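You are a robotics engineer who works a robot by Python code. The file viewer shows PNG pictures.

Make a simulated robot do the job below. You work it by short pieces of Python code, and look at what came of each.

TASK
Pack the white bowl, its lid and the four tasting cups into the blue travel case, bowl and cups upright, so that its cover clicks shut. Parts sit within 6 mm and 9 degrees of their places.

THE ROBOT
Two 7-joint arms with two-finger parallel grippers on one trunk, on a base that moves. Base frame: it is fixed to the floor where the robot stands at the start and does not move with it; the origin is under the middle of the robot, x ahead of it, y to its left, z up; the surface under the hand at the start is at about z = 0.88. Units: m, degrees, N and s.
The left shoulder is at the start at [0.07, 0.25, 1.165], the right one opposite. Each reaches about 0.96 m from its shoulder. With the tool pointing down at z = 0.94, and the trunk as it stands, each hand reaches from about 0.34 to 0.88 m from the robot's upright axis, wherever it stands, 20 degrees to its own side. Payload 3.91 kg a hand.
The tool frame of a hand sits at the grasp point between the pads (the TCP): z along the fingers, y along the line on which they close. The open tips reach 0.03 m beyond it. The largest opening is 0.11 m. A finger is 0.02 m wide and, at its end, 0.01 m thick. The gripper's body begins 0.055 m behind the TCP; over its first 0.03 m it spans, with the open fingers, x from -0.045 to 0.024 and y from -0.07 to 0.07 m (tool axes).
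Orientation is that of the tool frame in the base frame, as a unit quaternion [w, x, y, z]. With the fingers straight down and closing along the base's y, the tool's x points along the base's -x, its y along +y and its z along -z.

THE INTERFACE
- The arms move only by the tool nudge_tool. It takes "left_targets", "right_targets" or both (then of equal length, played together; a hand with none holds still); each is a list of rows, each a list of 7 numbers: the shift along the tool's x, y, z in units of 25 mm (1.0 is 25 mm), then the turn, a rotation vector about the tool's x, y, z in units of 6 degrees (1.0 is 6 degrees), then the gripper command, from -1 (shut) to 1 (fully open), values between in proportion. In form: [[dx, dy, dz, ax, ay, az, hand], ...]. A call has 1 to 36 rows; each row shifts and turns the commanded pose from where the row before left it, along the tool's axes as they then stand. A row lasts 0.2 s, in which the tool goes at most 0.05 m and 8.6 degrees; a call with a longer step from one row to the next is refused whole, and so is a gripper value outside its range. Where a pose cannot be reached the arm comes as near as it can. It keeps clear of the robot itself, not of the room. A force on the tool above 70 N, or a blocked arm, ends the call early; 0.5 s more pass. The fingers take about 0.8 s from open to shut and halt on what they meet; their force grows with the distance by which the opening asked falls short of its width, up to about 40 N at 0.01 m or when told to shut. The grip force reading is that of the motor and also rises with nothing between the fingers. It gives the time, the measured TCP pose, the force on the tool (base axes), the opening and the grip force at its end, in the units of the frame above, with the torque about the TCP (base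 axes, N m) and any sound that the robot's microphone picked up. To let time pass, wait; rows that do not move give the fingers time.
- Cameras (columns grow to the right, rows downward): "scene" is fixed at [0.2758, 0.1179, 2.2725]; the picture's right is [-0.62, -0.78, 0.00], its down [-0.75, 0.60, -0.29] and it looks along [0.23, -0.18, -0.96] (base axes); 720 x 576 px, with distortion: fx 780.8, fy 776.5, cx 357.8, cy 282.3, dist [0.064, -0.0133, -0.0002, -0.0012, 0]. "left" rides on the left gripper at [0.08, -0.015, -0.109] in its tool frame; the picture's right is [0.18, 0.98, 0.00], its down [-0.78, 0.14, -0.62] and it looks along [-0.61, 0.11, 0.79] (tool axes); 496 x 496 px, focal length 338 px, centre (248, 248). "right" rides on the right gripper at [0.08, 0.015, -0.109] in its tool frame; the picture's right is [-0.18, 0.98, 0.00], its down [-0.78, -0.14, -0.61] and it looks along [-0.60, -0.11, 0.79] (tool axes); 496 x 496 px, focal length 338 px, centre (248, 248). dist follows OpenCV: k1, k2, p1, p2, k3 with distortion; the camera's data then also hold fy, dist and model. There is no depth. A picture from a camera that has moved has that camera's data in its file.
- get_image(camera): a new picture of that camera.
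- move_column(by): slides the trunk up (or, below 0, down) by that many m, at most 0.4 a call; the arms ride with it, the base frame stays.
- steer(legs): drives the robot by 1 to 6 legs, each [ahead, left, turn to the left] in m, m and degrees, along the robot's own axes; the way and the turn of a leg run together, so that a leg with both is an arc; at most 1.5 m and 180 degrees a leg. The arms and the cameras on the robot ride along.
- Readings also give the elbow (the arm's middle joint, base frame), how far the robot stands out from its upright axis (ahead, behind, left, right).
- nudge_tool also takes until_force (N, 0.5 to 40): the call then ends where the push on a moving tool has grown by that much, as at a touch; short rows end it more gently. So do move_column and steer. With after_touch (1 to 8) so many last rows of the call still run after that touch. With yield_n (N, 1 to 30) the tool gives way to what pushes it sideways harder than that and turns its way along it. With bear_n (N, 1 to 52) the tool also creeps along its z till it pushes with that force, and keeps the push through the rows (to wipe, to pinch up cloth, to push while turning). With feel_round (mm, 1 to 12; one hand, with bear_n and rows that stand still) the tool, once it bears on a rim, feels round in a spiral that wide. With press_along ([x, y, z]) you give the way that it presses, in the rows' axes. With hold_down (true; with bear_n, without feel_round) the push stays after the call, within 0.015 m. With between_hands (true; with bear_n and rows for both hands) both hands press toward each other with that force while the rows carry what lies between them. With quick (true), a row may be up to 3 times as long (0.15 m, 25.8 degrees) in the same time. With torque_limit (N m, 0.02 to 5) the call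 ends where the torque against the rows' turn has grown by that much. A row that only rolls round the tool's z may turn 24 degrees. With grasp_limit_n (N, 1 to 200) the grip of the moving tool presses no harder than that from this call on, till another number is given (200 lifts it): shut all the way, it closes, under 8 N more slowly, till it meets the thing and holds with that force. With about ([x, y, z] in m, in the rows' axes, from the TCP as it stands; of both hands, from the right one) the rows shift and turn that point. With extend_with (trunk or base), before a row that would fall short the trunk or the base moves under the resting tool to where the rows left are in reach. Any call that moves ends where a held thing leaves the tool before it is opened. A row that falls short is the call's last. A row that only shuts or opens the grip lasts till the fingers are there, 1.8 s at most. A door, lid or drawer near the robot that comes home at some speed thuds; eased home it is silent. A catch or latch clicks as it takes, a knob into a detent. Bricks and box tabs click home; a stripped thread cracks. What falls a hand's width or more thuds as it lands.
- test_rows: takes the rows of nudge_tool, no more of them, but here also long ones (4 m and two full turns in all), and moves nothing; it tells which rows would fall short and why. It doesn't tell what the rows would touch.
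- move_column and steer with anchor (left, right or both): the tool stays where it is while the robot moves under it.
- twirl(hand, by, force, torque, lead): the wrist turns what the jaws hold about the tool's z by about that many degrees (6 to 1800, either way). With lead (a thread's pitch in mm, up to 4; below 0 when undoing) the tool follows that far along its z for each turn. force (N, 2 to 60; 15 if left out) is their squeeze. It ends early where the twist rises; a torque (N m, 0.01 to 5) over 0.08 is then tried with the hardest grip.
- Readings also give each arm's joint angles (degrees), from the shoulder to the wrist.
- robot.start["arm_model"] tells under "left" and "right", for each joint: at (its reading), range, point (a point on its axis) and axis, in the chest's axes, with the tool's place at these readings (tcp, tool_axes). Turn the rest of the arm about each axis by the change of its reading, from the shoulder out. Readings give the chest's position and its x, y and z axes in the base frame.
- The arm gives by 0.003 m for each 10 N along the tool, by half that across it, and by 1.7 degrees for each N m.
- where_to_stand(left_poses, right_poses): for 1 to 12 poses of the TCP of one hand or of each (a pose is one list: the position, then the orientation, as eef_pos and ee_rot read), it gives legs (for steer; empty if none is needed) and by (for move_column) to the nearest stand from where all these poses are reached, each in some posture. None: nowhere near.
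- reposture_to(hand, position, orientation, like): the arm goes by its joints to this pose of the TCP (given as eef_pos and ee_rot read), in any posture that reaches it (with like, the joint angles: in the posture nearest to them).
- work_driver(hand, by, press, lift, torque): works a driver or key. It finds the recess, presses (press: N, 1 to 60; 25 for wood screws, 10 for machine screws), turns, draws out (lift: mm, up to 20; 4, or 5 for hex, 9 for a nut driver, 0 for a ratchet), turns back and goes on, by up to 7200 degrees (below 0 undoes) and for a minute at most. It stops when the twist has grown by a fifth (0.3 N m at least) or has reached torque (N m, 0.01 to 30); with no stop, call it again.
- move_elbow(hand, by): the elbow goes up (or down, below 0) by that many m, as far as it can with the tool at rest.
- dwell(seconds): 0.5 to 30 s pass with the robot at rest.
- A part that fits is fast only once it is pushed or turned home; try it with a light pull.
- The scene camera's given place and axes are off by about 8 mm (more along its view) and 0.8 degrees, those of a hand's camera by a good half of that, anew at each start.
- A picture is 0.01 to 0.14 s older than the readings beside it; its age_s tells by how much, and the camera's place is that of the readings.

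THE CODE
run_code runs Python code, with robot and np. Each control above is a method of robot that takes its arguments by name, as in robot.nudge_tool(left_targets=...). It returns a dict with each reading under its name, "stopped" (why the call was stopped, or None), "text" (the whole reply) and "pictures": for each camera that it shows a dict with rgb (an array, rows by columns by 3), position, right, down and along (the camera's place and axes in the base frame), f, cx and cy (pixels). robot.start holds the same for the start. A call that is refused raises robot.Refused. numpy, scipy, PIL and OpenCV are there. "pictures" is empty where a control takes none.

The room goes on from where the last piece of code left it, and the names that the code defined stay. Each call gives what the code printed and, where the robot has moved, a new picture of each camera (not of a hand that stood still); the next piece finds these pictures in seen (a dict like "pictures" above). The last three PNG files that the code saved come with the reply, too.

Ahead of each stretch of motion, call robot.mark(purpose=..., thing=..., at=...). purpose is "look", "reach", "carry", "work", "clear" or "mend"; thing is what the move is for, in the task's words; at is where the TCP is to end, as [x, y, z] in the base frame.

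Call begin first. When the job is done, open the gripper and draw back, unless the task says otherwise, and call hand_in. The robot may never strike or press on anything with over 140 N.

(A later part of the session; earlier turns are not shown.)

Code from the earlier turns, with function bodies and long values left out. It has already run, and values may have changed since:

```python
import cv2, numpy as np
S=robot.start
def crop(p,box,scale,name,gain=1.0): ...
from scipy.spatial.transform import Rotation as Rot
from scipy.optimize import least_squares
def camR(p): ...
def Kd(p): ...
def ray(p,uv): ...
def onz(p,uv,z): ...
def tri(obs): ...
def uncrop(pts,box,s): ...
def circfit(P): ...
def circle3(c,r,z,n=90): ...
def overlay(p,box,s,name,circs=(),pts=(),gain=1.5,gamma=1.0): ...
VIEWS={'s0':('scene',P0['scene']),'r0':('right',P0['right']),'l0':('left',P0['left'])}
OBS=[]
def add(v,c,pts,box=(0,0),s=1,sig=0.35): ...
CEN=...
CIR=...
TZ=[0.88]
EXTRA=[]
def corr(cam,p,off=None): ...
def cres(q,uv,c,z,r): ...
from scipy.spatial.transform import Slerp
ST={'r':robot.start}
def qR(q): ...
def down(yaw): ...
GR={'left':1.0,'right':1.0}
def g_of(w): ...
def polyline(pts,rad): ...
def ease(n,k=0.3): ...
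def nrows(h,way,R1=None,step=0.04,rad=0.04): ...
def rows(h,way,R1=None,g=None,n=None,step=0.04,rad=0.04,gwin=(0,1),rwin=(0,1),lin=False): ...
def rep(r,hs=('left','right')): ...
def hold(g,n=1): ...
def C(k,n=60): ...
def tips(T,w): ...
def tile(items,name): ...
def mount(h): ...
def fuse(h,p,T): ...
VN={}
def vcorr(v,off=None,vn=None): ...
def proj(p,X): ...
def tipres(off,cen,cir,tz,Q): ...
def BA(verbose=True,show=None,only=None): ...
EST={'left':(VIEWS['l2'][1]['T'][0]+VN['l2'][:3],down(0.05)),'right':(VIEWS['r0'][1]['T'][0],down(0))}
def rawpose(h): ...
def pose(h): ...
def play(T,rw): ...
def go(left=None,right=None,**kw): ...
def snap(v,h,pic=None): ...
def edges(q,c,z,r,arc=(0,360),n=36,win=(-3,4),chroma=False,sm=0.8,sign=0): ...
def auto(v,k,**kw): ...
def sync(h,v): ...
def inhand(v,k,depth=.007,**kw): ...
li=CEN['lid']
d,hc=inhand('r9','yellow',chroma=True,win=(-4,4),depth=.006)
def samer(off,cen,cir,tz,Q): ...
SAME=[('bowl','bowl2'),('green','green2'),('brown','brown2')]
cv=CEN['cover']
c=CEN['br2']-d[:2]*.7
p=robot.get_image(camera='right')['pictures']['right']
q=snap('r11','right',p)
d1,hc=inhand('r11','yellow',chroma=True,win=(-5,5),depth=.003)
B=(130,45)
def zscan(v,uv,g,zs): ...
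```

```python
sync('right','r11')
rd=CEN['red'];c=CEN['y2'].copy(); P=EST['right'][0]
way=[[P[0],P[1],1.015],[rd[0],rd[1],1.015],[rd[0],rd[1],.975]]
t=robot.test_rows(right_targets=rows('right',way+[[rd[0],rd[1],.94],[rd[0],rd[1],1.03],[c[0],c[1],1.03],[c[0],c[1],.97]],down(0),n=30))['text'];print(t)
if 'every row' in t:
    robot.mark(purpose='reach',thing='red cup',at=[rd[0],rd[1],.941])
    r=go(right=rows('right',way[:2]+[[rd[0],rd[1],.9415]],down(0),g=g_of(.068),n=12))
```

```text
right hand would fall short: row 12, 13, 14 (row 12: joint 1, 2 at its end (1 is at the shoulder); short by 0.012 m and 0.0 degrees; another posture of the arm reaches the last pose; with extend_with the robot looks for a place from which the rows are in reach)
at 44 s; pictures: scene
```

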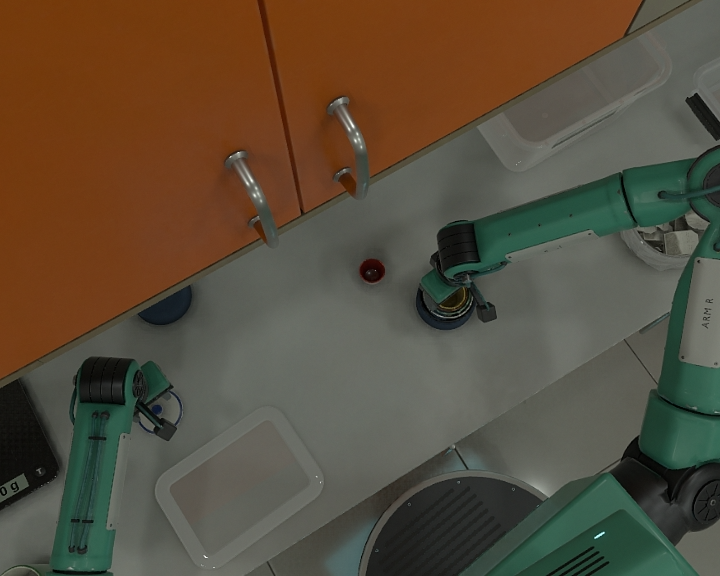

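```python
AM=S['arm_model']
def FK(h,J,ch=None,full=False):
    m=AM[h]; R=np.eye(3);t=np.zeros(3);pts=[]
    for i in range(7):
        a=np.array(m['axis'][i]);a=a/np.linalg.norm(a);p=np.array(m['point'][i])
        pts.append(R@p+t)
        Ri=Rot.from_rotvec(a*np.radians(J[i]-m['at'][i])).as_matrix()
        t=R@(p-Ri@p)+t;R=R@Ri
    ch=np.array(ST['r']['chest position']) if ch is None else ch
    A=np.array(ST['r']['chest axes']).T
    P=ch+A@(R@np.array(m['tcp'])+t); Rt=A@R@np.array(m['tool_axes']).T
    if full: return P,Rot.from_matrix(Rt),[ch+A@p for p in pts]
    return P,Rot.from_matrix(Rt)
for h in ('left','right'):
    P,R=FK(h,ST['r'][h+'_joint angles']);print(h,P,ST['r'][h+'_eef_pos'],np.degrees((R.inv()*rawpose(h)[1]).magnitude()))
print(ST['r']['chest position'])
def IK(h,P,R,J0,ch=None,wc=0.0):
    lo,hi=np.array(AM[h]['range']).T; J0=np.clip(np.array(J0,float),lo+.5,hi-.5)
    def f(J):
        p,r=FK(h,J,ch)
        mg=np.maximum(0,12-np.minimum(J-lo,hi-J))
        return np.r_[(p-P)*1000,np.degrees((r*R.inv()).as_rotvec())*3,(J-J0)*.01,mg*.05]
    s=least_squares(f,J0,bounds=(lo,hi)); return s.x,np.linalg.norm(s.fun[:3]),np.linalg.norm(s.fun[3:6])/3
def follow(h,J,T0_,T1_,ch,n=8):
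    sl=Slerp([0,1],Rot.concatenate([T0_[1],T1_[1]]));w=0
    for u in np.linspace(0,1,n+1)[1:]:
        J,e,a=IK(h,T0_[0]*(1-u)+T1_[0]*u,sl(u),J,ch);w=max(w,e,a)
    return J,w
def roll(a,yaw=0): return Rot.from_euler('z',yaw,degrees=True)*Rot.from_euler('x',a,degrees=True)*down(0)
print(roll(-90).apply([0,0,1]),roll(90).apply([0,0,1]))
ch0=np.array(ST['r']['chest position'])
for dz in (0,-.04,-.08):
    ch=ch0+[0,0,dz]; J=ST['r']['right_joint angles']; T=pose('right'); print('dz',dz)
    for name,T1_ in (('red',(np.array([rd[0],rd[1],.941]),down(0))),('case',(np.array([c[0],c[1],.97]),down(0))),('hand',(np.array([.52,-.03,1.08]),roll(90))),('case',(np.array([c[0],c[1],.97]),down(0)))):
        J,w=follow('right',J,T,T1_,ch);T=T1_;print(' R',name,J.round(0),round(w,1),FK('right',J,ch,True)[2][3].round(2))
    J=ST['r']['left_joint angles']; T=pose('left')
    for name,T1_ in (('lid',(np.array([li[0],li[1],.921]),down(0))),('hand',(np.array([.52,.02,1.08]),roll(-90))),('cover',(np.array([.834,.162,.96]),down(0))),('case',(np.array([c[0],c[1],.99]),down(0)))):
        J,w=follow('left',J,T,T1_,ch);T=T1_;print(' L',name,J.round(0),round(w,1),FK('left',J,ch,True)[2][3].round(2))
```

```text
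left [0.65830339 0.28473435 0.97392191] [0.6621, 0.2837, 0.9739] 0.21582324323632324
right [ 0.50168136 -0.23914955  0.97446056] [0.5048, -0.2398, 0.9724] 0.3272273661421204
[0.0052, 0.0, 1.1648]
[ 0.00000000e+00 -1.00000000e+00 -2.22044605e-16] [ 0.00000000e+00  1.00000000e+00 -2.22044605e-16]
dz 0
 R red [ -66.  147.   52.   98.  -72.   58. -126.] 18.3 [ 0.39 -0.45  1.29]
 R case [ -55.  136.   44.  118.  -75.   63. -120.] 9.4 [ 0.32 -0.52  1.33]
 R hand [ -66.  134.   61.  118.   -1.   20. -172.] 21.9 [ 0.34 -0.53  1.27]
 R case [ -54.  137.   43.  118.  -74.   61. -120.] 13.0 [ 0.32 -0.51  1.33]
 L lid [ 82.  44. -86.  85.  84. -88.  41.] 0.0 [0.37 0.51 1.12]
 L hand [ 50.  41. -53. 113. 129. -36.  32.] 0.0 [0.32 0.5  0.97]
 L cover [ 89.   1. -91.  16.  91. -89.  15.] 0.0 [0.47 0.24 1.16]
 L case [ 92. -15. -90.  70.  92. -90.  85.] 0.0 [0.45 0.13 1.18]
dz -0.04
 R red [ -66.  147.   57.   96.  -71.   66. -126.] 10.2 [ 0.39 -0.45  1.26]
 R case [ -53.  133.   49.  118.  -73.   69. -121.] 1.8 [ 0.31 -0.53  1.29]
 R hand [ -66.  132.   64.  117.    1.   22. -172.] 17.3 [ 0.33 -0.53  1.23]
 R case [ -48.  136.   43.  118.  -69.   64. -123.] 8.7 [ 0.31 -0.51  1.31]
 L lid [ 85.  44. -85.  86.  86. -92.  42.] 0.0 [0.37 0.51 1.1 ]
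 L hand [ 55.  41. -52. 114. 128. -36.  38.] 0.0 [0.33 0.5  0.95]
 L cover [ 92.   1. -91.  16.  91. -92.  15.] 0.0 [0.47 0.24 1.14]
 L case [ 96. -15. -89.  69.  96. -92.  85.] 0.0 [0.45 0.13 1.17]
dz -0.08
 R red [ -66.  147.   62.   94.  -70.   74. -127.] 4.7 [ 0.39 -0.45  1.22]
 R case [ -52.  132.   54.  117.  -70.   75. -122.] 0.0 [ 0.3  -0.54  1.25]
 R hand [ -66.  131.   68.  116.    3.   24. -172.] 13.4 [ 0.33 -0.54  1.19]
 R case [ -44.  136.   44.  117.  -65.   68. -125.] 4.7 [ 0.29 -0.51  1.29]
 L lid [ 88.  44. -84.  86.  88. -95.  42.] 0.0 [0.37 0.51 1.08]
 L hand [ 59.  41. -52. 115. 127. -36.  43.] 0.0 [0.35 0.5  0.94]
 L cover [ 95.  -2. -91.  10.  92. -95.  12.] 0.1 [0.47 0.22 1.12]
 L case [100. -16. -88.  68.  99. -94.  84.] 0.0 [0.44 0.12 1.15]
at 44 s; pictures: none, as the robot has not moved
```

```python
for z in (1.02,1.04,1.06,1.08,1.10):
    print(z,robot.test_rows(right_targets=rows('right',[[P[0],P[1],1.02],[rd[0],rd[1],z]],down(0),n=14))['text'][:150]) if False else None
P=EST['right'][0]
for z in (.96,.98,1.0,1.02,1.04,1.06):
    t=robot.test_rows(right_targets=rows('right',[[P[0],P[1],1.04],[rd[0],rd[1],1.07],[rd[0],rd[1],z]],down(0),n=16))['text'][:150]
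    print(z,t)
def Rh(h,zdir,spin=0):
    z=np.array(zdir,float);z/=np.linalg.norm(z); R0=down(0); z0=np.array([0,0,-1.])
    ax=np.cross(z0,z); ang=np.arctan2(np.linalg.norm(ax),z0@z)
    return Rot.from_rotvec(ax/np.linalg.norm(ax)*ang)*R0*Rot.from_euler('z',spin,degrees=True)
for dz in (-.06,-.10):
  ch=ch0+[0,0,dz]
  for H,yaw in (([.48,-.10,1.12],0),([.48,-.10,1.12],-20),([.48,-.10,1.12],20),([.45,-.12,1.15],0)):
    H=np.array(H); n=Rot.from_euler('z',yaw,degrees=True).apply([0,-1,0])
    for spin in (0,30,60):
        T=(np.array([c[0],c[1],1.0]),down(0)); J,_=follow('right',ST['r']['right_joint angles'],pose('right'),T,ch)
        J,w=follow('right',J,T,(H-n*0.02*-1,Rh('right',-n,spin)),ch)
        print(dz,H,yaw,'R spin',spin,J.round(0),round(w,1),FK('right',J,ch,True)[2][3].round(2))
    T=(np.array([li[0],li[1],.95]),down(0)); J,_=follow('left',ST['r']['left_joint angles'],pose('left'),T,ch)
    J,w=follow('left',J,T,(H-n*.04,Rh('left',n)),ch); print('     L',J.round(0),round(w,1),FK('left',J,ch,True)[2][3].round(2))
```

```text
0.96 right hand would fall short: row 11, 12, 13, 15 (row 11: joint 1, 2 at its end (1 is at the shoulder); short by 0.018 m and 0.0 degrees; another postu
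0.98 right hand would fall short: row 11, 12, 13, 15 (row 11: joint 1, 2 at its end (1 is at the shoulder); short by 0.006 m and 0.0 degrees; another postu
1.0 right hand would fall short: row 12, 13, 16 (row 12: joint 1, 2 at its end (1 is at the shoulder); short by 0.011 m and 0.0 degrees; another posture o
1.02 right hand would fall short: row 13, 16 (row 13: joint 1, 2 at its end (1 is at the shoulder); short by 0.008 m and 0.0 degrees; another posture of th
1.04 right hand would fall short: row 14 (row 14: joint 1, 2 at its end (1 is at the shoulder); short by 0.008 m and 0.0 degrees; another posture of the ar
1.06 right hand would fall short: row 16 (row 16: joint 1, 2 at its end (1 is at the shoulder); short by 0.004 m and 0.0 degrees; another posture of the ar
-0.06 [ 0.48 -0.1   1.12] 0 R spin 0 [ -66.  115.   70.  122.    1.   33. -172.] 8.6 [ 0.25 -0.6   1.18]
-0.06 [ 0.48 -0.1   1.12] 0 R spin 30 [ -62.  118.   59.  121.   23.   37. -169.] 0.0 [ 0.25 -0.59  1.19]
-0.06 [ 0.48 -0.1   1.12] 0 R spin 60 [ -55.  120.   51.  121.   31.   39. -145.] 0.0 [ 0.25 -0.59  1.22]
     L [ 66.  34. -60. 119. 108. -26.  64.] 0.0 [0.39 0.46 0.98]
-0.06 [ 0.48 -0.1   1.12] -20 R spin 0 [ -66.  111.   70.  135.  -20.    3. -172.] 6.1 [ 0.22 -0.62  1.16]
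-0.06 [ 0.48 -0.1   1.12] -20 R spin 30 [ -66.  111.   69.  134.    9.    8. -172.] 4.3 [ 0.22 -0.62  1.16]
-0.06 [ 0.48 -0.1   1.12] -20 R spin 60 [ -66.  111.   67.  133.   37.   10. -172.] 1.6 [ 0.22 -0.62  1.16]
     L [ 65.  26. -55. 104. 137. -50.  56.] 0.0 [0.41 0.41 0.96]
-0.06 [ 0.48 -0.1   1.12] 20 R spin 0 [ -66.  126.   62.  108.   16.   61. -172.] 1.8 [ 0.3  -0.56  1.2 ]
-0.06 [ 0.48 -0.1   1.12] 20 R spin 30 [ -55.  131.   46.  108.   28.   65. -154.] 0.0 [ 0.3  -0.54  1.25]
-0.06 [ 0.48 -0.1   1.12] 20 R spin 60 [ -55.  131.   45.  108.   29.   65. -125.] 0.0 [ 0.3  -0.54  1.25]
     L [ 58.  29. -53. 131.  46. -37.  98.] 0.0 [0.38 0.43 0.93]
-0.06 [ 0.45 -0.12  1.15] 0 R spin 0 [ -66.  110.   73.  126.    3.   35. -172.] 4.6 [ 0.21 -0.62  1.16]
-0.06 [ 0.45 -0.12  1.15] 0 R spin 30 [ -56.  112.   58.  125.   19.   37. -161.] 0.0 [ 0.21 -0.61  1.19]
-0.06 [ 0.45 -0.12  1.15] 0 R spin 60 [ -55.  112.   57.  125.   20.   37. -132.] 0.0 [ 0.21 -0.61  1.19]
     L [ 72.  32. -62. 122.  96. -24.  81.] 0.0 [0.41 0.45 1.  ]
-0.1 [ 0.48 -0.1   1.12] 0 R spin 0 [ -66.  115.   74.  121.    4.   34. -172.] 5.0 [ 0.25 -0.6   1.14]
-0.1 [ 0.48 -0.1   1.12] 0 R spin 30 [ -58.  118.   60.  121.   23.   37. -163.] 0.0 [ 0.25 -0.59  1.17]
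-0.1 [ 0.48 -0.1   1.12] 0 R spin 60 [ -55.  118.   57.  121.   25.   38. -135.] 0.0 [ 0.25 -0.59  1.17]
     L [ 71.  33. -59. 118. 108. -27.  69.] 0.0 [0.4  0.46 0.96]
-0.1 [ 0.48 -0.1   1.12] -20 R spin 0 [ -66.  110.   76.  134.  -16.    6. -172.] 3.0 [ 0.22 -0.62  1.13]
-0.1 [ 0.48 -0.1   1.12] -20 R spin 30 [ -66.  111.   74.  133.   12.    8. -172.] 0.7 [ 0.22 -0.62  1.13]
-0.1 [ 0.48 -0.1   1.12] -20 R spin 60 [ -62.  111.   69.  133.   31.    9. -160.] 0.0 [ 0.22 -0.61  1.14]
     L [ 69.  26. -54. 103. 138. -49.  60.] 0.0 [0.42 0.41 0.94]
-0.1 [ 0.48 -0.1   1.12] 20 R spin 0 [ -62.  126.   62.  108.   19.   61. -170.] 0.0 [ 0.3  -0.56  1.17]
-0.1 [ 0.48 -0.1   1.12] 20 R spin 30 [ -55.  129.   52.  108.   26.   64. -146.] 0.0 [ 0.29 -0.55  1.21]
-0.1 [ 0.48 -0.1   1.12] 20 R spin 60 [ -55.  129.   52.  108.   26.   64. -117.] 0.0 [ 0.29 -0.55  1.21]
     L [ 65.  29. -53. 130.  48. -39. 102.] 0.0 [0.4  0.43 0.92]
-0.1 [ 0.45 -0.12  1.15] 0 R spin 0 [ -66.  110.   78.  124.    6.   36. -172.] 1.0 [ 0.22 -0.62  1.13]
-0.1 [ 0.45 -0.12  1.15] 0 R spin 30 [ -55.  112.   64.  124.   16.   37. -152.] 0.0 [ 0.21 -0.61  1.15]
-0.1 [ 0.45 -0.12  1.15] 0 R spin 60 [ -55.  112.   63.  124.   16.   37. -122.] 0.0 [ 0.21 -0.61  1.15]
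     L [ 77.  31. -61. 121.  98. -25.  85.] 0.0 [0.42 0.44 0.99]
at 44 s; pictures: scene
```

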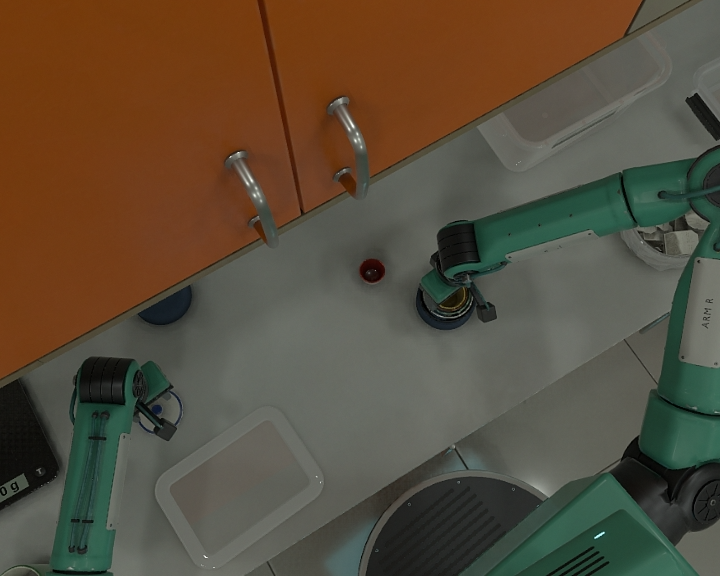

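```python
li=CEN['lid'];q=vcorr('l0')
overlay(q,(415,160,455,200),22,'a.png',[circle3(li,.0105,TZ[0]+h,40) for h in (.008,.014,.020)],gain=1.9,gamma=.9)
overlay(q,(388,130,475,210),11,'b.png',[C('lid'),C('lidring')],gain=1.9,gamma=.9)
print(TZ,li,CIR['lidknob'],CIR['lid'],CIR['lidring'])
```

```text
[np.float64(0.8813014699035084)] [0.66125331 0.28367009] ['lid', np.float64(0.9015204428821019), np.float64(0.009519288853913037)] ['lid', np.float64(0.8816963010483336), np.float64(0.040919750527397894)] ['lid', np.float64(0.8829382721889177), np.float64(0.03801406263196299)]
at 44 s; pictures: a.png, b.png
```

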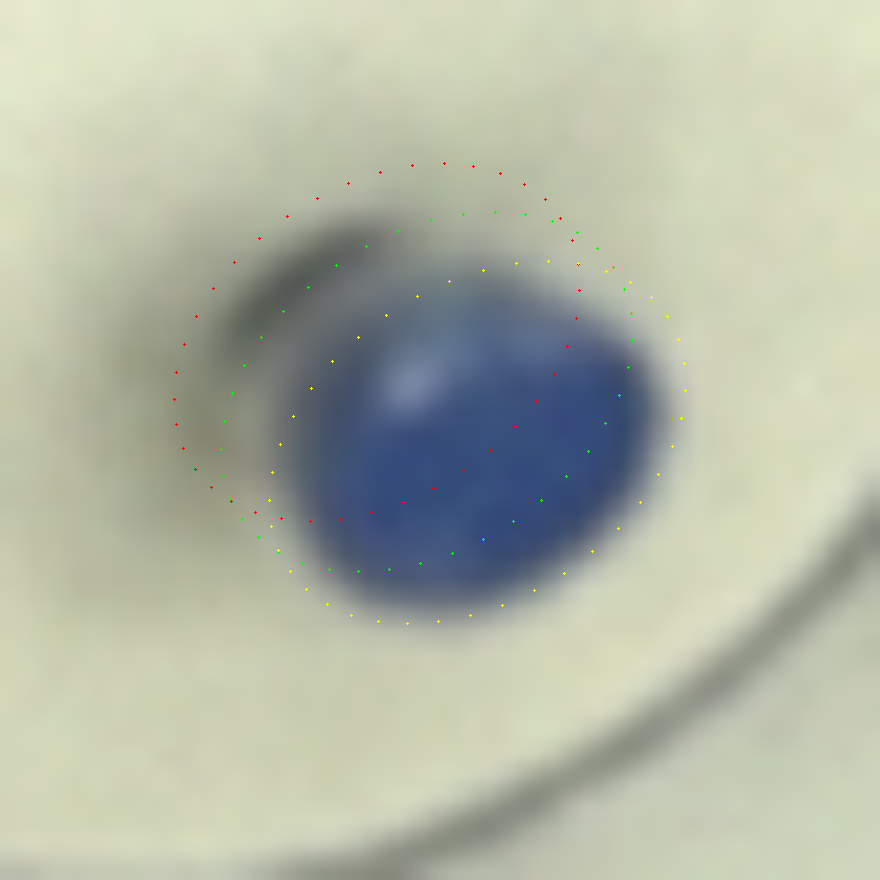

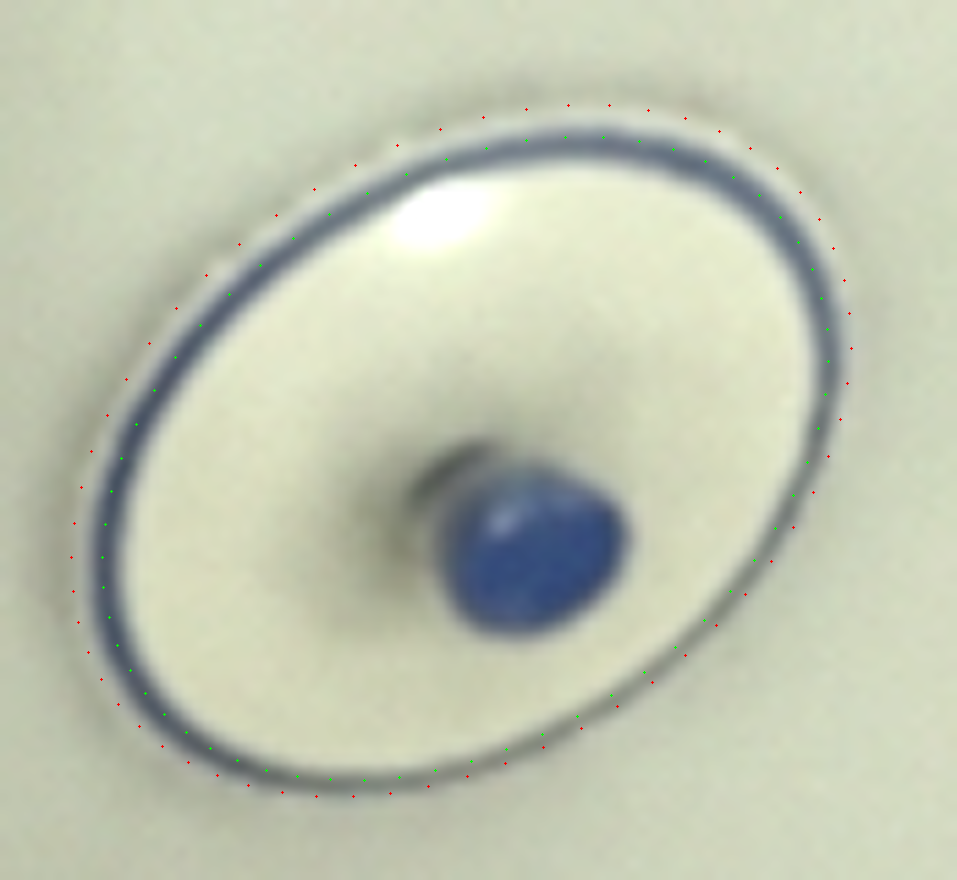

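```python
EST['left']=(0.5*(EST['left'][0]+VIEWS['l10'][1]['T'][0]+VN['l10'][:3]),EST['left'][1])
H=np.array([.48,-.08,1.13]); nn=np.array([0,-1.,0])
RL=Rh('left',nn); RR=Rh('right',-nn,80)
print(RR.apply([1,0,0]),RR.apply([0,1,0]),RL.apply([1,0,0]),RL.apply([0,1,0]))
P=EST['right'][0]
# dry test of the whole hand-over
sv=dict(EST);sg=dict(GR)
l1=rows('left',[[li[0],li[1],.9213]],down(0),n=2); r1=rows('right',[[P[0],P[1],1.02]],down(0),n=2)
EST['left']=play(EST['left'],l1);EST['right']=play(EST['right'],r1)
l2=rows('left',[[li[0],li[1],1.02],H-nn*.04],RL,n=20,rwin=(.1,1),rad=.08,g=g_of(.021),gwin=(-1,0)); r2=rows('right',[H+nn*.09],RR,g=1,n=20)
EST['left']=play(EST['left'],l2);EST['right']=play(EST['right'],r2)
r3=rows('right',[H+nn*.0235],RR,n=4,g=1,gwin=(-1,0)); l3=hold(g_of(.021),4)
print(robot.test_rows(left_targets=l1+l2+l3,right_targets=r1+r2+r3)['text'])
EST.update(sv);GR.update(sg)
robot.mark(purpose='reach',thing='lid',at=[li[0],li[1],.9213])
r=go(left=rows('left',[[li[0],li[1],.9213]],down(0),n=5,g=g_of(.04)),right=rows('right',[[P[0],P[1],1.02]],down(0),n=5))
r=go(left=hold(-1),grasp_limit_n=20)
```

```text
[-1.73648178e-01  5.55111512e-17  9.84807753e-01] [ 9.84807753e-01 -2.77555756e-17  1.73648178e-01] [-1.  0.  0.] [ 0.00000000e+00  2.22044605e-16 -1.00000000e+00]
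every row is in reach
  pred left [0.6613 0.2837 0.9213] est [0.6609 0.2837 0.9205]
  pred right [ 0.5047 -0.2401  1.02  ] est [ 0.5046 -0.2405  1.0201]
t 45.1 stopped None {}
  left [0.6603, 0.2838, 0.9193] yaw,pitch,roll [-0.11  0.11 -0.23] F [0.4, 1.0, -0.2] M [0.0, 0.0, 0.01] open 0.0397 gf 0.0 J [81.7, 44.4, -85.2, 86.3, 84.3, -88.4, 41.6] elb [0.3656, 0.516, 1.1247]
  right [0.5043, -0.2411, 1.0202] yaw,pitch,roll [-0.23 -0.12  0.34] F [1.0, -0.2, 0.8] M [0.01, -0.02, -0.01] open 0.0683 gf 0.1 J [-44.2, 138.7, 39.2, 117.9, -65.8, 61.8, -124.3] elb [0.2972, -0.503, 1.375]
  pred left [0.6609 0.2837 0.9205] est [0.6607 0.2839 0.9201]
t 46.8 stopped None {}
  left [0.6605, 0.2842, 0.9194] yaw,pitch,roll [-0.11  0.46 -0.34] F [-0.4, 0.0, 0.7] M [-0.01, -0.02, 0.01] open 0.0177 gf 19.3 J [81.7, 44.3, -85.1, 86.0, 84.4, -88.6, 41.3] elb [0.366, 0.5142, 1.1266]
at 47 s; pictures: scene, right, left
```

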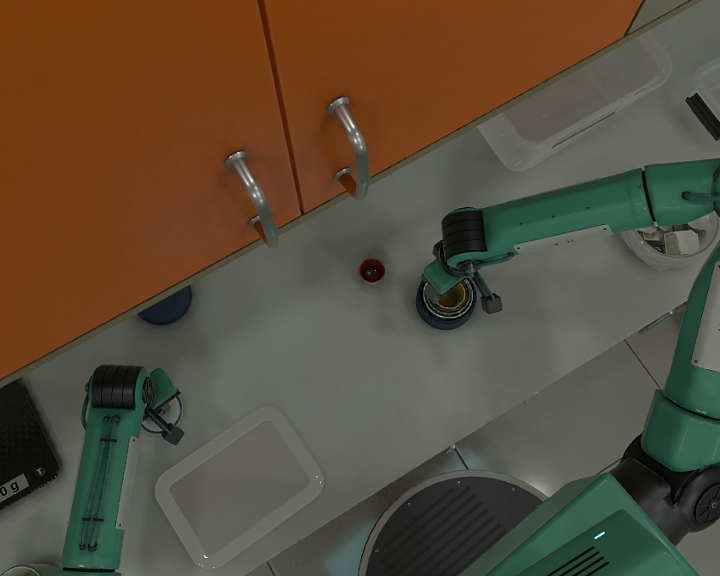

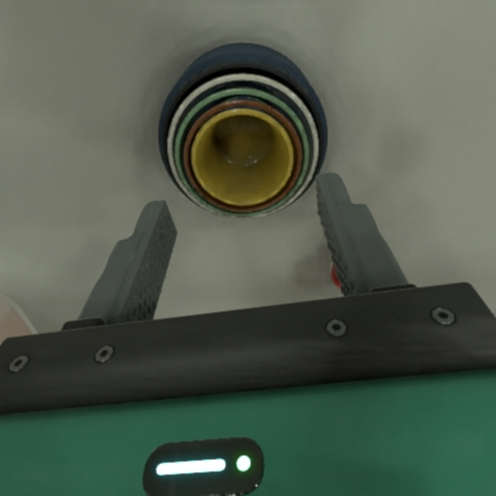

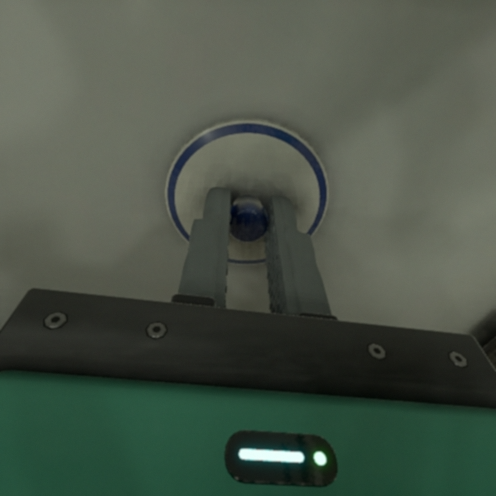

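```python
ql=snap('l11','left');qr=snap('r12','right');snap('s3','scene')
auto('r12','yellow2',win=(-2.5,2.5),sign=-1,n=30)
auto('r12','bowl2',win=(-2.5,2.5),sign=-1,arc=(80,280),n=18)
auto('r12','casebase',win=(-3,3),sign=1,arc=(145,215),n=8); auto('r12','shoulder',win=(-3,3),sign=1,arc=(80,115),n=4);auto('r12','shoulder',win=(-3,3),sign=1,arc=(245,280),n=4)
add('l11','lid',[(165,190),(172,160),(200,131),(247,119),(295,131),(321,162),(329,195),(320,225),(174,223)],(0,0),1,1.0)
BA(show=['r12','l11'],only=['bowl2','green2','brown2','yellow2','shoulder','covertop','lid','lidknob'])
overlay(vcorr('r12'),(150,35,340,225),5.5,'a.png',[C('brown2'),C('yellow2'),C('green2'),C('bowl2')],gain=1.8,gamma=.8)
overlay(vcorr('l11'),(150,105,345,280),5.5,'b.png',[C('lid'),C('lidring'),C('lidknob',24)],gain=1.8,gamma=.8)
for z in (.9,1.0): print('pot',onz(vcorr('s3'),[(30,566),(60,572)],z).round(3))
ch=np.array(ST['r']['chest position']);J=ST['r']['left_joint angles'];T=pose('left')
for T1_ in ((np.array([li[0]-.03,li[1]-.05,1.03]),roll(-20)),(np.array([.55,.08,1.09]),roll(-60)),(H-nn*.04,RL)):
    J,w=follow('left',J,T,T1_,ch);T=T1_;print(J.round(0),round(w,1),FK('left',J,ch,True)[2][3].round(2))
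```

```text
r12 yellow2 30
r12 bowl2 18
r12 casebase 8
r12 shoulder 4
r12 shoulder 4
   r12 yellow2 30 rms 0.09;   r12 bowl2 18 rms 0.13;   r12 casebase 8 rms 0.18;   r12 shoulder 4 rms 0.15;   r12 shoulder 4 rms 0.16;   l11 lid 9 rms 0.70;
scene [-13.4   0.6   3.7] [ 0.66 -0.33 -0.41] sd [4.6 3.8 1.4] [0.16 0.18 0.05]
left [-0.5 -2.2 -3.2] [0.11 0.31 0.74] sd [0.3 0.5 1.2] [0.08 0.08 0.07]
right [ 2.6 -1.3  1.2] [-0.05 -0.03 -0.06] sd [0.3 0.5 1.2] [0.08 0.07 0.07]
l11 TCP [0.6605 0.2839 0.9202] [ 0.2 -0.1  0.2] [-0.01 -0.01 -0.  ]
r12 TCP [ 0.5045 -0.2408  1.02  ] [ 0.6  0.6 -0.2] [ 0.04 -0.01  0.  ]
table 0.8815 +- 0.0013 tip [0.0096 0.0299]
covertop    c [0.8337 0.1619] +-[1.  0.5] z 0.9237 +-1.4 h 42.2 D 106.7 +-0.6
lid         c [0.661  0.2837] +-[0.8 0.4] z 0.8816 +-1.3 h 0.1 D 81.9 +-0.3
lidknob     c [0.661  0.2837] +-[0.8 0.4] z 0.9015 +-1.3 h 20.0 D 19.0 +-0.2
shoulder    c [ 0.5046 -0.2408] +-[0.7 0.2] z 0.9183 +-1.2 h 36.8 D 106.4 +-0.2
bowl2       c [ 0.5038 -0.2406] +-[0.7 0.2] z 0.9339 +-1.2 h 52.4 D 89.5 +-0.1
green2      c [ 0.5037 -0.2409] +-[0.7 0.2] z 0.9391 +-1.2 h 57.6 D 78.3 +-0.2
brown2      c [ 0.503  -0.2405] +-[0.8 0.2] z 0.9429 +-1.4 h 61.4 D 67.7 +-0.4
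yellow2     c [ 0.5031 -0.2407] +-[0.7 0.2] z 0.9427 +-1.3 h 61.2 D 58.6 +-0.2
pot [[0.574 0.583 0.9  ]
 [0.536 0.55  0.9  ]]
pot [[0.553 0.549 1.   ]
 [0.518 0.519 1.   ]]
[ 84.  48. -75.  92. 101. -87.  44.] 0.0 [0.35 0.53 1.14]
[ 71.  47. -62. 109. 116. -56.  52.] 0.0 [0.34 0.53 1.08]
[ 59.  37. -59. 120. 113. -27.  53.] 0.0 [0.36 0.48 1.  ]
at 47 s; pictures: a.png, b.png
```

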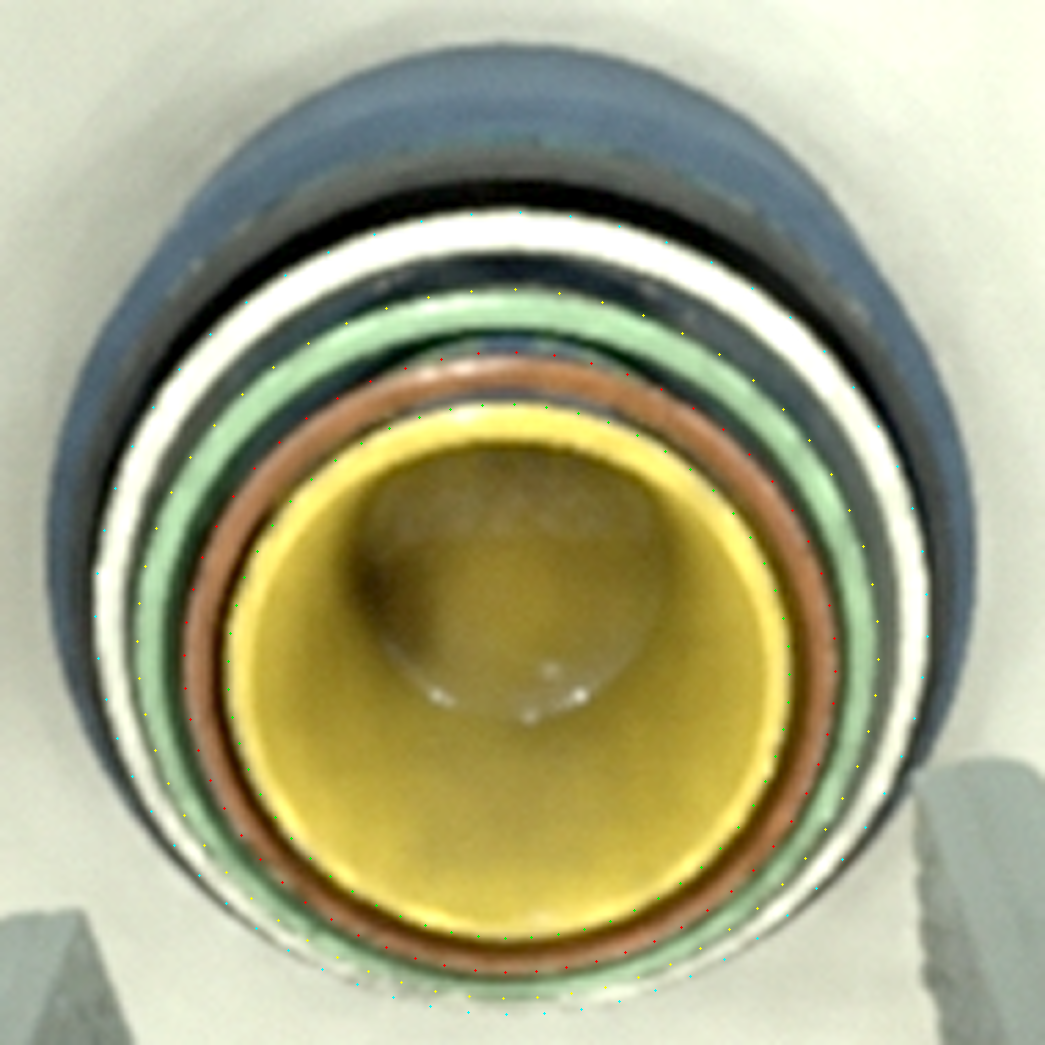

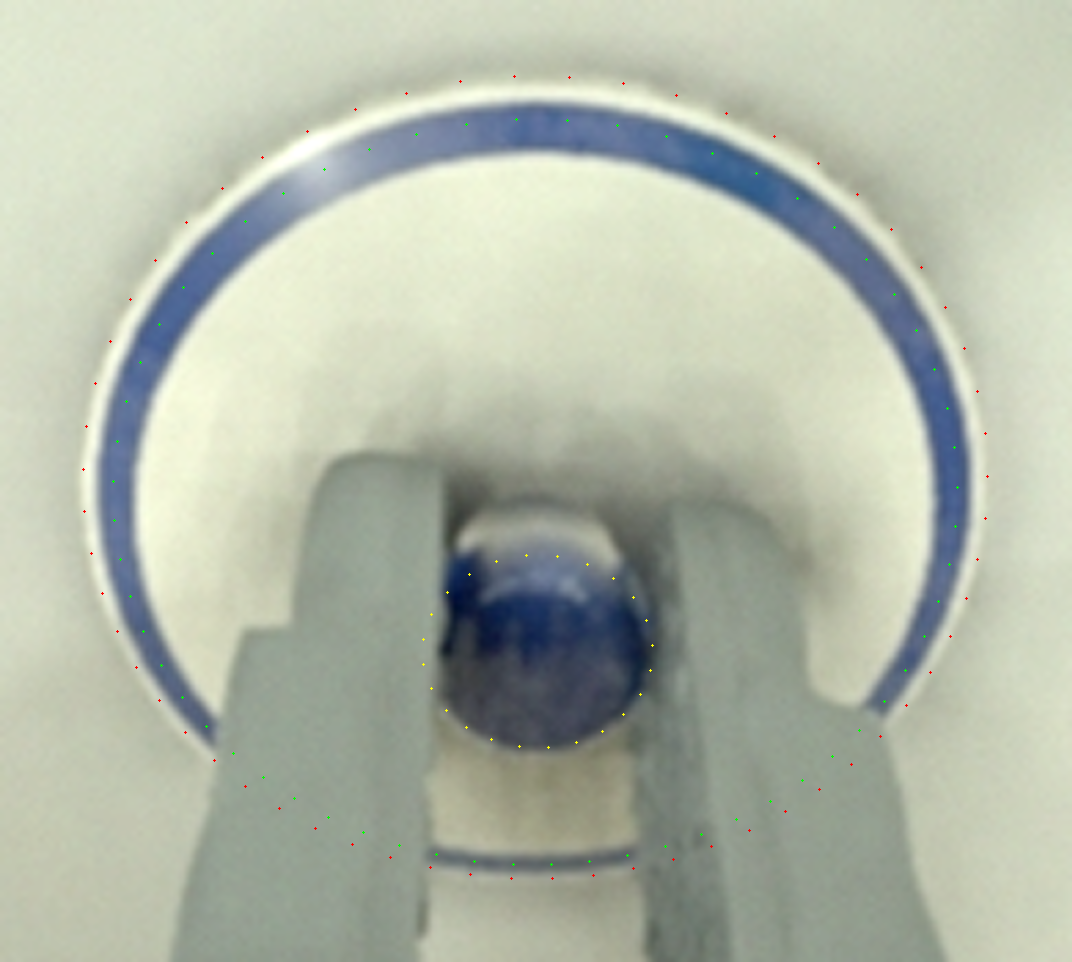

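```python
sync('left','l11');sync('right','r12')
H=np.array([.48,-.08,1.15])
l2=rows('left',[[li[0],li[1],1.03],H-nn*.039],RL,n=24,rwin=(.12,1),rad=.08); r2=rows('right',[[.49,-.24,1.10],H+nn*.085],RR,g=1,n=24,rad=.08)
print(max(np.linalg.norm(x[3:6]) for x in r2)*6,max(np.linalg.norm(x[3:6]) for x in l2)*6,max(np.linalg.norm(x[:3]) for x in l2)*25)
t=robot.test_rows(left_targets=l2,right_targets=r2)['text'];print(t)
if 'every row' in t:
    robot.mark(purpose='carry',thing='lid (to the right hand, to turn it knob down)',at=list(H-nn*.039))
    r=go(left=l2,right=r2)
```

```text
6.736217007731455 6.014982956190925 28.32012988169346
every row is in reach
  pred left [ 0.48  -0.041  1.15 ] est [ 0.4802 -0.0404  1.1498]
  pred right [ 0.48  -0.165  1.15 ] est [ 0.4799 -0.1644  1.1498]
t 52.8 stopped None {}
  left [0.4805, -0.0395, 1.1495] yaw,pitch,roll [ 8.000e-02 -8.000e-02 -8.968e+01] F [0.0, 0.1, -0.3] M [0.03, -0.01, -0.04] open 0.0177 gf 19.6 J [62.0, 37.4, -59.3, 120.5, 113.0, -26.4, 56.3] elb [0.3632, 0.4799, 1.0169]
  right [0.4798, -0.1635, 1.1496] yaw,pitch,roll [-80.25   0.12  90.1 ] F [-0.8, 0.1, 0.9] M [0.01, -0.02, 0.0] open 0.1087 gf 0.0 J [-52.1, 116.3, 41.8, 120.2, 27.9, 45.3, -127.7] elb [0.2285, -0.603, 1.2708]
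at 53 s; pictures: scene, right, left
```

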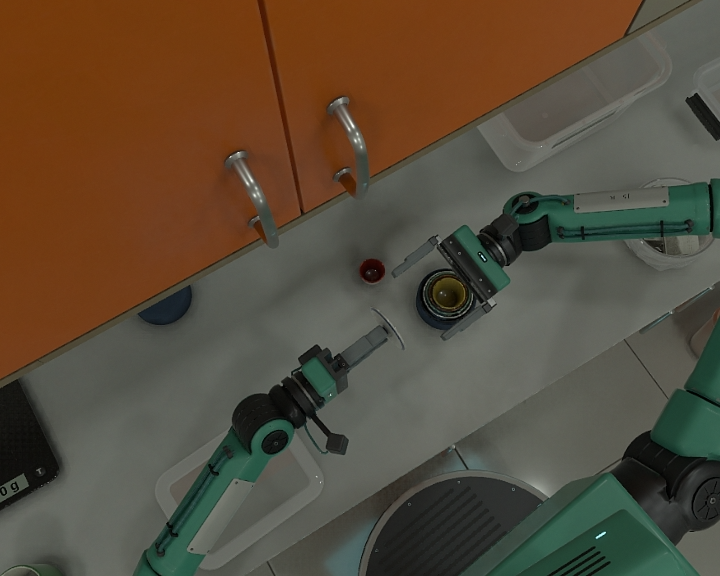

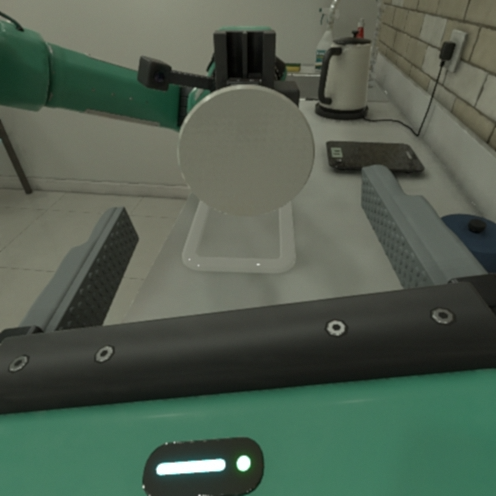

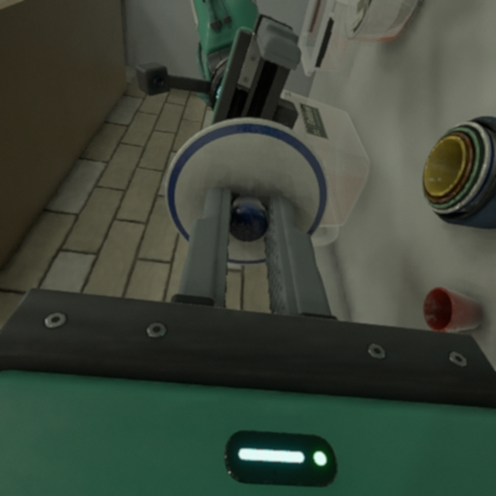

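```python
ql=snap('l12','left');qr=snap('r13','right');qs=snap('s4','scene')
def toolcam(v):
    q=dict(vcorr(v));P,R=VIEWS[v][1]['T'];M=(down(0)*R.inv())
    q['position']=M.apply(q['position']-P)
    for k in('right','down','along'): q[k]=M.apply(q[k])
    return q,(lambda X:P+M.inv().apply(X))
qt,back=toolcam('r13')
e=edges(qt,[0,0],-.084,.041,win=(-4,4),n=36)
s=least_squares(lambda x:cres(qt,e,x[:2],x[2],.041),[0,0,-.084],x_scale=.001,loss='soft_l1',f_scale=.5)
print(s.x,back(s.x),s.fun.round(1))
TL=VIEWS['l12'][1]['T'];print('by left',TL[0]+TL[1].apply([-.0005,0,.0387]),VIEWS['r13'][1]['T'][0])
overlay(qt,(165,70,330,230),6,'a.png',[circle3(s.x[:2],.041,s.x[2],60)],e,gain=1.4,gamma=.9)
overlay(qr,(426,195,496,285),10,'b.png',[C('covertop'),C('coverknob',24),C('coverbase')],gain=1.8,gamma=.8)
overlay(qs,(350,280,440,370),10,'c.png',gain=1.8,gamma=.8)
```

```text
[ 0.00067855  0.00112132 -0.08566925] [ 0.48107158 -0.07826992  1.14965048] [-0.5  1.5  1.4 -0.1 -0.2 -0.3 -0.5 -0.3 -0.1  0.2  0.1  0.2  0.2 -0.2
 -0.2  0.1 -0.2  0.2  0.3 -0.1  0.3  0.2 -0.3 -0.3 -0.  -0.5 -0.3  1.5
 -0.   0.2 -1.3  0.9  0.2  0. ]
by left [ 0.48040079 -0.07899396  1.1490126 ] [ 0.48004849 -0.16394235  1.15000512]
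at 53 s; pictures: a.png, b.png, c.png
```

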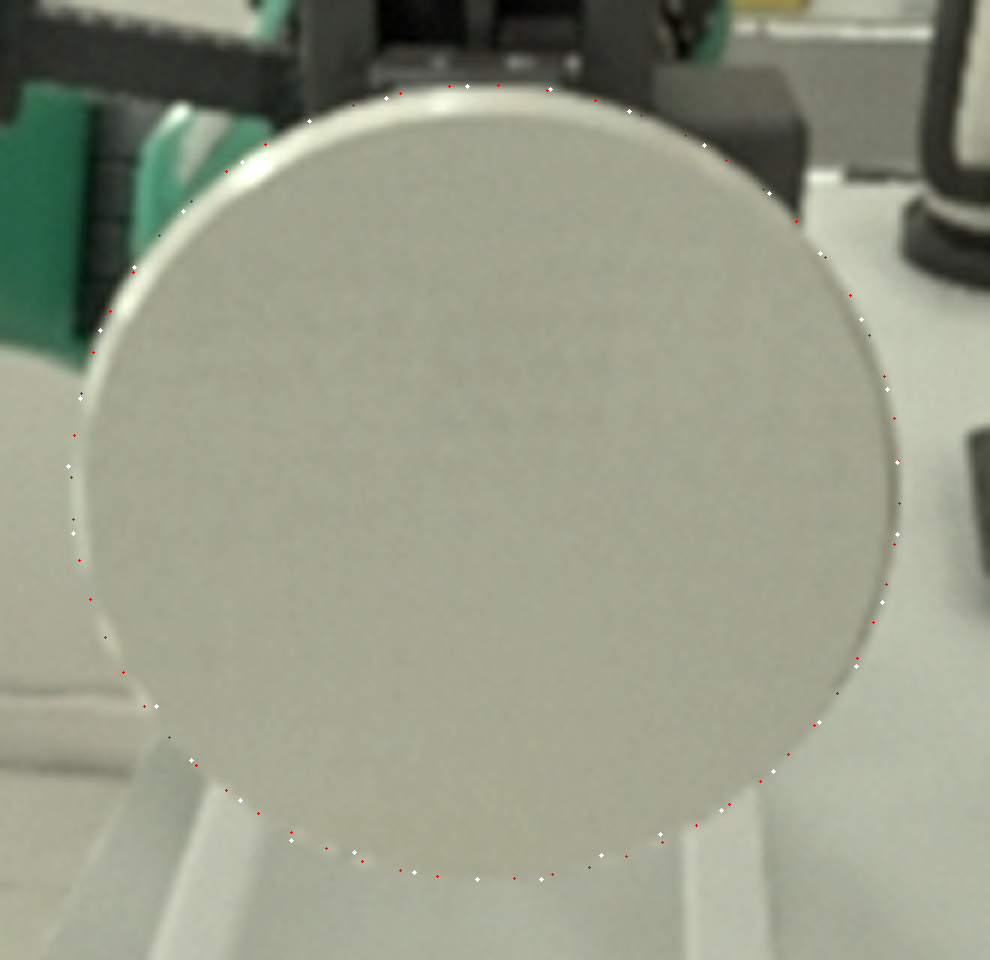

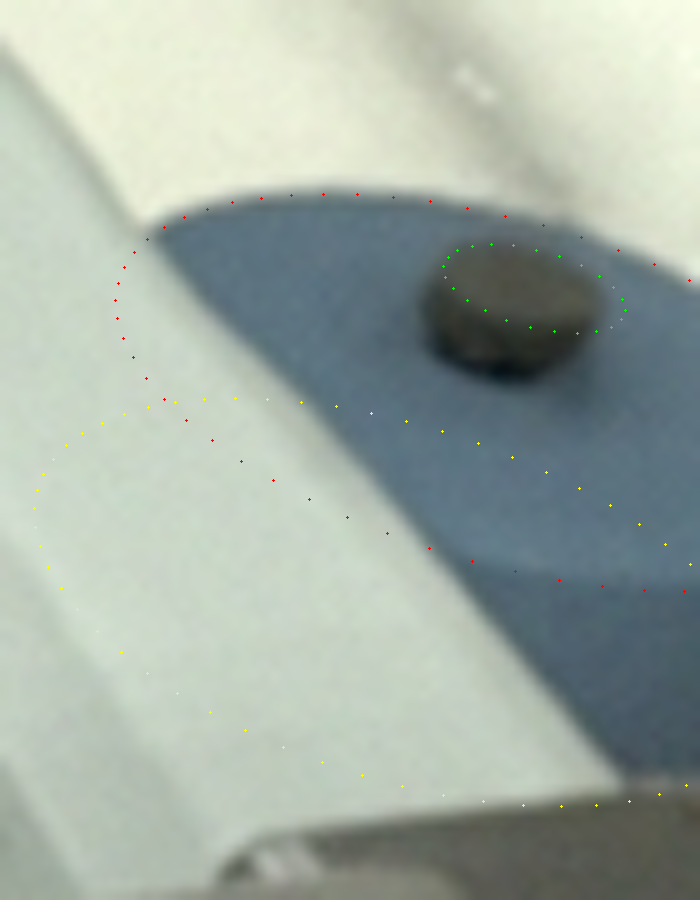

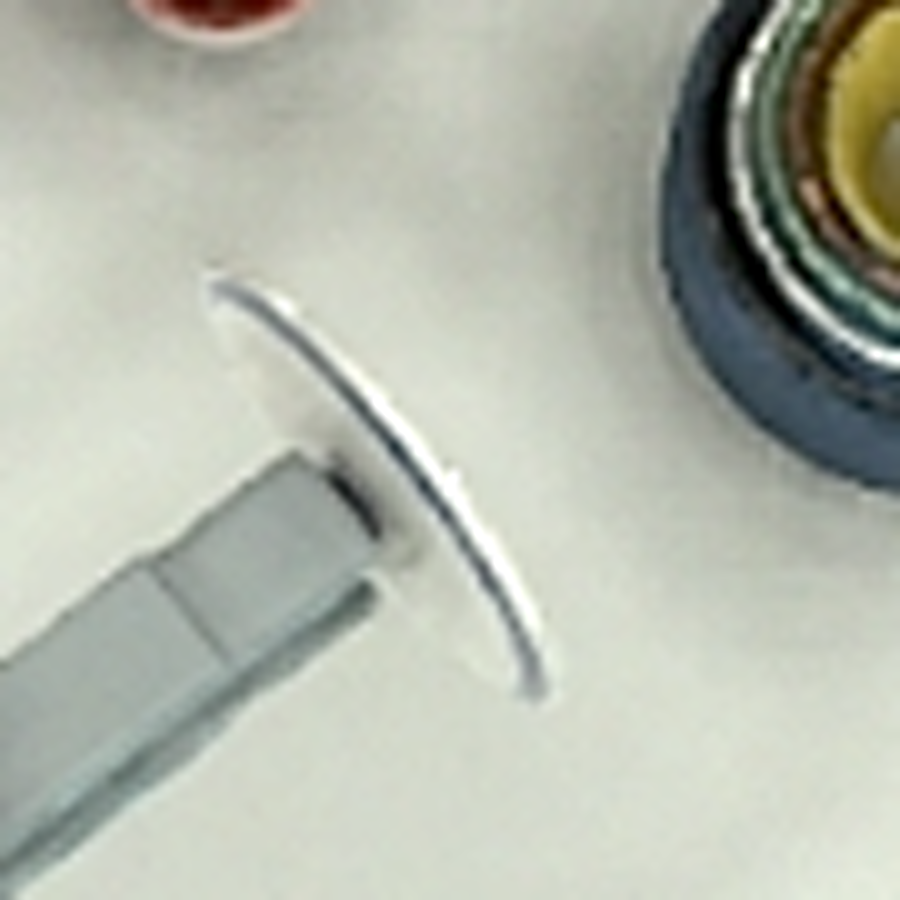

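```python
sync('right','r13');sync('left','l12')
G=np.array([.4808,-.1016,1.1494])
robot.mark(purpose='reach',thing='lid (its rim)',at=list(G))
r=go(right=rows('right',[G],RR,g=g_of(.098),n=6,gwin=(.3,1)))
r=go(right=hold(-1),grasp_limit_n=18)
print(r['left_contact_force'],r['left_opening'],r['left_gripper_force'])
```

```text
pred right [ 0.4808 -0.1016  1.1494] est [ 0.4806 -0.1016  1.15  ]
t 54.4 stopped None {}
  right [0.4803, -0.1015, 1.1508] yaw,pitch,roll [-80.02  -0.11  90.01] F [-0.2, -0.2, -0.4] M [-0.02, 0.01, -0.01] open 0.0985 gf 0.1 J [-56.3, 124.3, 46.5, 122.1, 38.8, 38.1, -136.7] elb [0.2752, -0.5732, 1.2848]
  pred right [ 0.4806 -0.1016  1.15  ] est [ 0.4807 -0.1018  1.1499]
t 55.9 stopped None {}
  right [0.4809, -0.1021, 1.1499] yaw,pitch,roll [-8.031e+01 -5.000e-02  9.006e+01] F [0.7, -0.6, 1.3] M [0.1, 0.06, -0.01] open 0.0813 gf 15.5 J [-56.3, 124.2, 46.5, 122.2, 38.8, 38.2, -136.7] elb [0.2742, -0.575, 1.288]
[-1.1, 1.5, -2.3] 0.0177 19.0
at 56 s; pictures: scene, right
```

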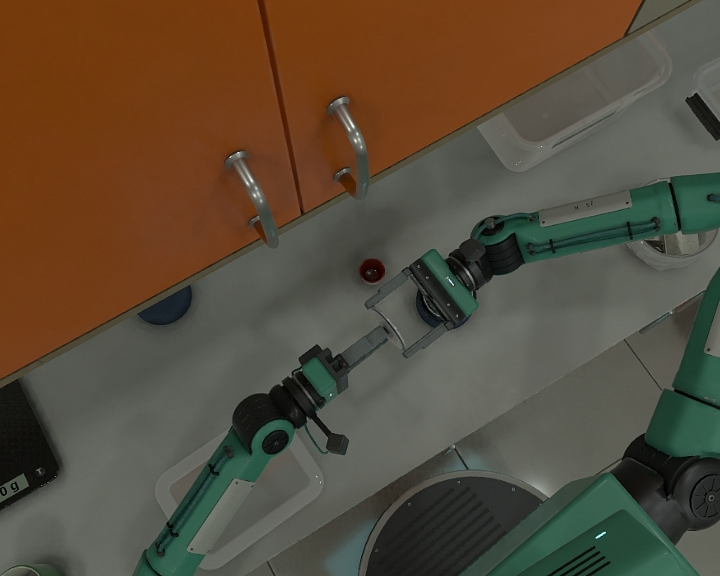

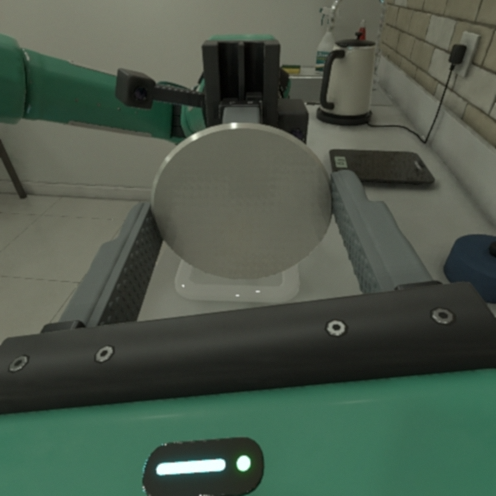

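```python
snap('r14','right'); ref_lid=seen['right']['rgb'].copy()
rd=CEN['red']; W=np.array([.475,-.42,1.03])
GR['left']=g_of(.04)
r3=rows('right',[[.48,-.20,1.14],W],down(0),n=26,rwin=(.08,1),rad=.08)
l3=hold(g_of(.04),4)+rows('left',[[rd[0],rd[1],1.04],[rd[0],rd[1],.985]],down(0),g=g_of(.068),n=22,rwin=(0,.9),rad=.06)
print(max(np.linalg.norm(x[3:6]) for x in r3)*6,max(np.linalg.norm(x[3:6]) for x in l3)*6)
t=robot.test_rows(left_targets=l3,right_targets=r3)['text'];print(t)
if 'every row' in t:
    robot.mark(purpose='clear',thing='lid (its knob)',at=list(EST['left'][0]))
    r=go(left=hold(g_of(.04)))
    print(r['right_opening'],r['right_gripper_force'],r['right_contact_force'])
    if r['right_opening']>.078:
        robot.mark(purpose='reach',thing='red cup (the right hand turns the lid knob down)',at=[rd[0],rd[1],.941])
        r=go(left=l3,right=r3)
```

```text
6.773406531110604 6.412231886199098
every row is in reach
  pred left [ 0.48   -0.0403  1.1495] est [ 0.4798 -0.0402  1.1502]
t 56.4 stopped None {}
  left [0.4795, -0.04, 1.1512] yaw,pitch,roll [ -0.16  -0.   -89.84] F [0.0, 0.5, -0.1] M [-0.02, 0.01, -0.01] open 0.0397 gf 0.1 J [62.0, 37.2, -59.2, 120.4, 113.0, -26.5, 56.0] elb [0.3648, 0.4789, 1.0174]
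0.0813 15.4 [-1.0, -0.4, 0.9]
  pred left [ 0.6266 -0.1656  0.9859] est [ 0.6266 -0.1651  0.9856]
  pred right [ 0.475 -0.42   1.03 ] est [ 0.4747 -0.4205  1.0301]
t 62.2 stopped None {}
  left [0.6267, -0.1642, 0.9853] yaw,pitch,roll [-0.23 -0.    0.11] F [0.3, -0.5, 0.1] M [0.0, 0.04, -0.02] open 0.0679 gf 0.1 J [96.6, -8.9, -98.9, 59.2, 100.4, -84.8, 67.0] elb [0.4595, 0.1673, 1.2062]
  right [0.4743, -0.4213, 1.0302] yaw,pitch,roll [-0.11 -0.    0.23] F [-0.1, -0.4, 1.0] M [0.0, -0.03, 0.0] open 0.0813 gf 15.3 J [-19.9, 128.2, 7.0, 117.0, -62.4, 60.7, -150.9] elb [0.1755, -0.5615, 1.396]
at 62 s; pictures: scene, right, left
```

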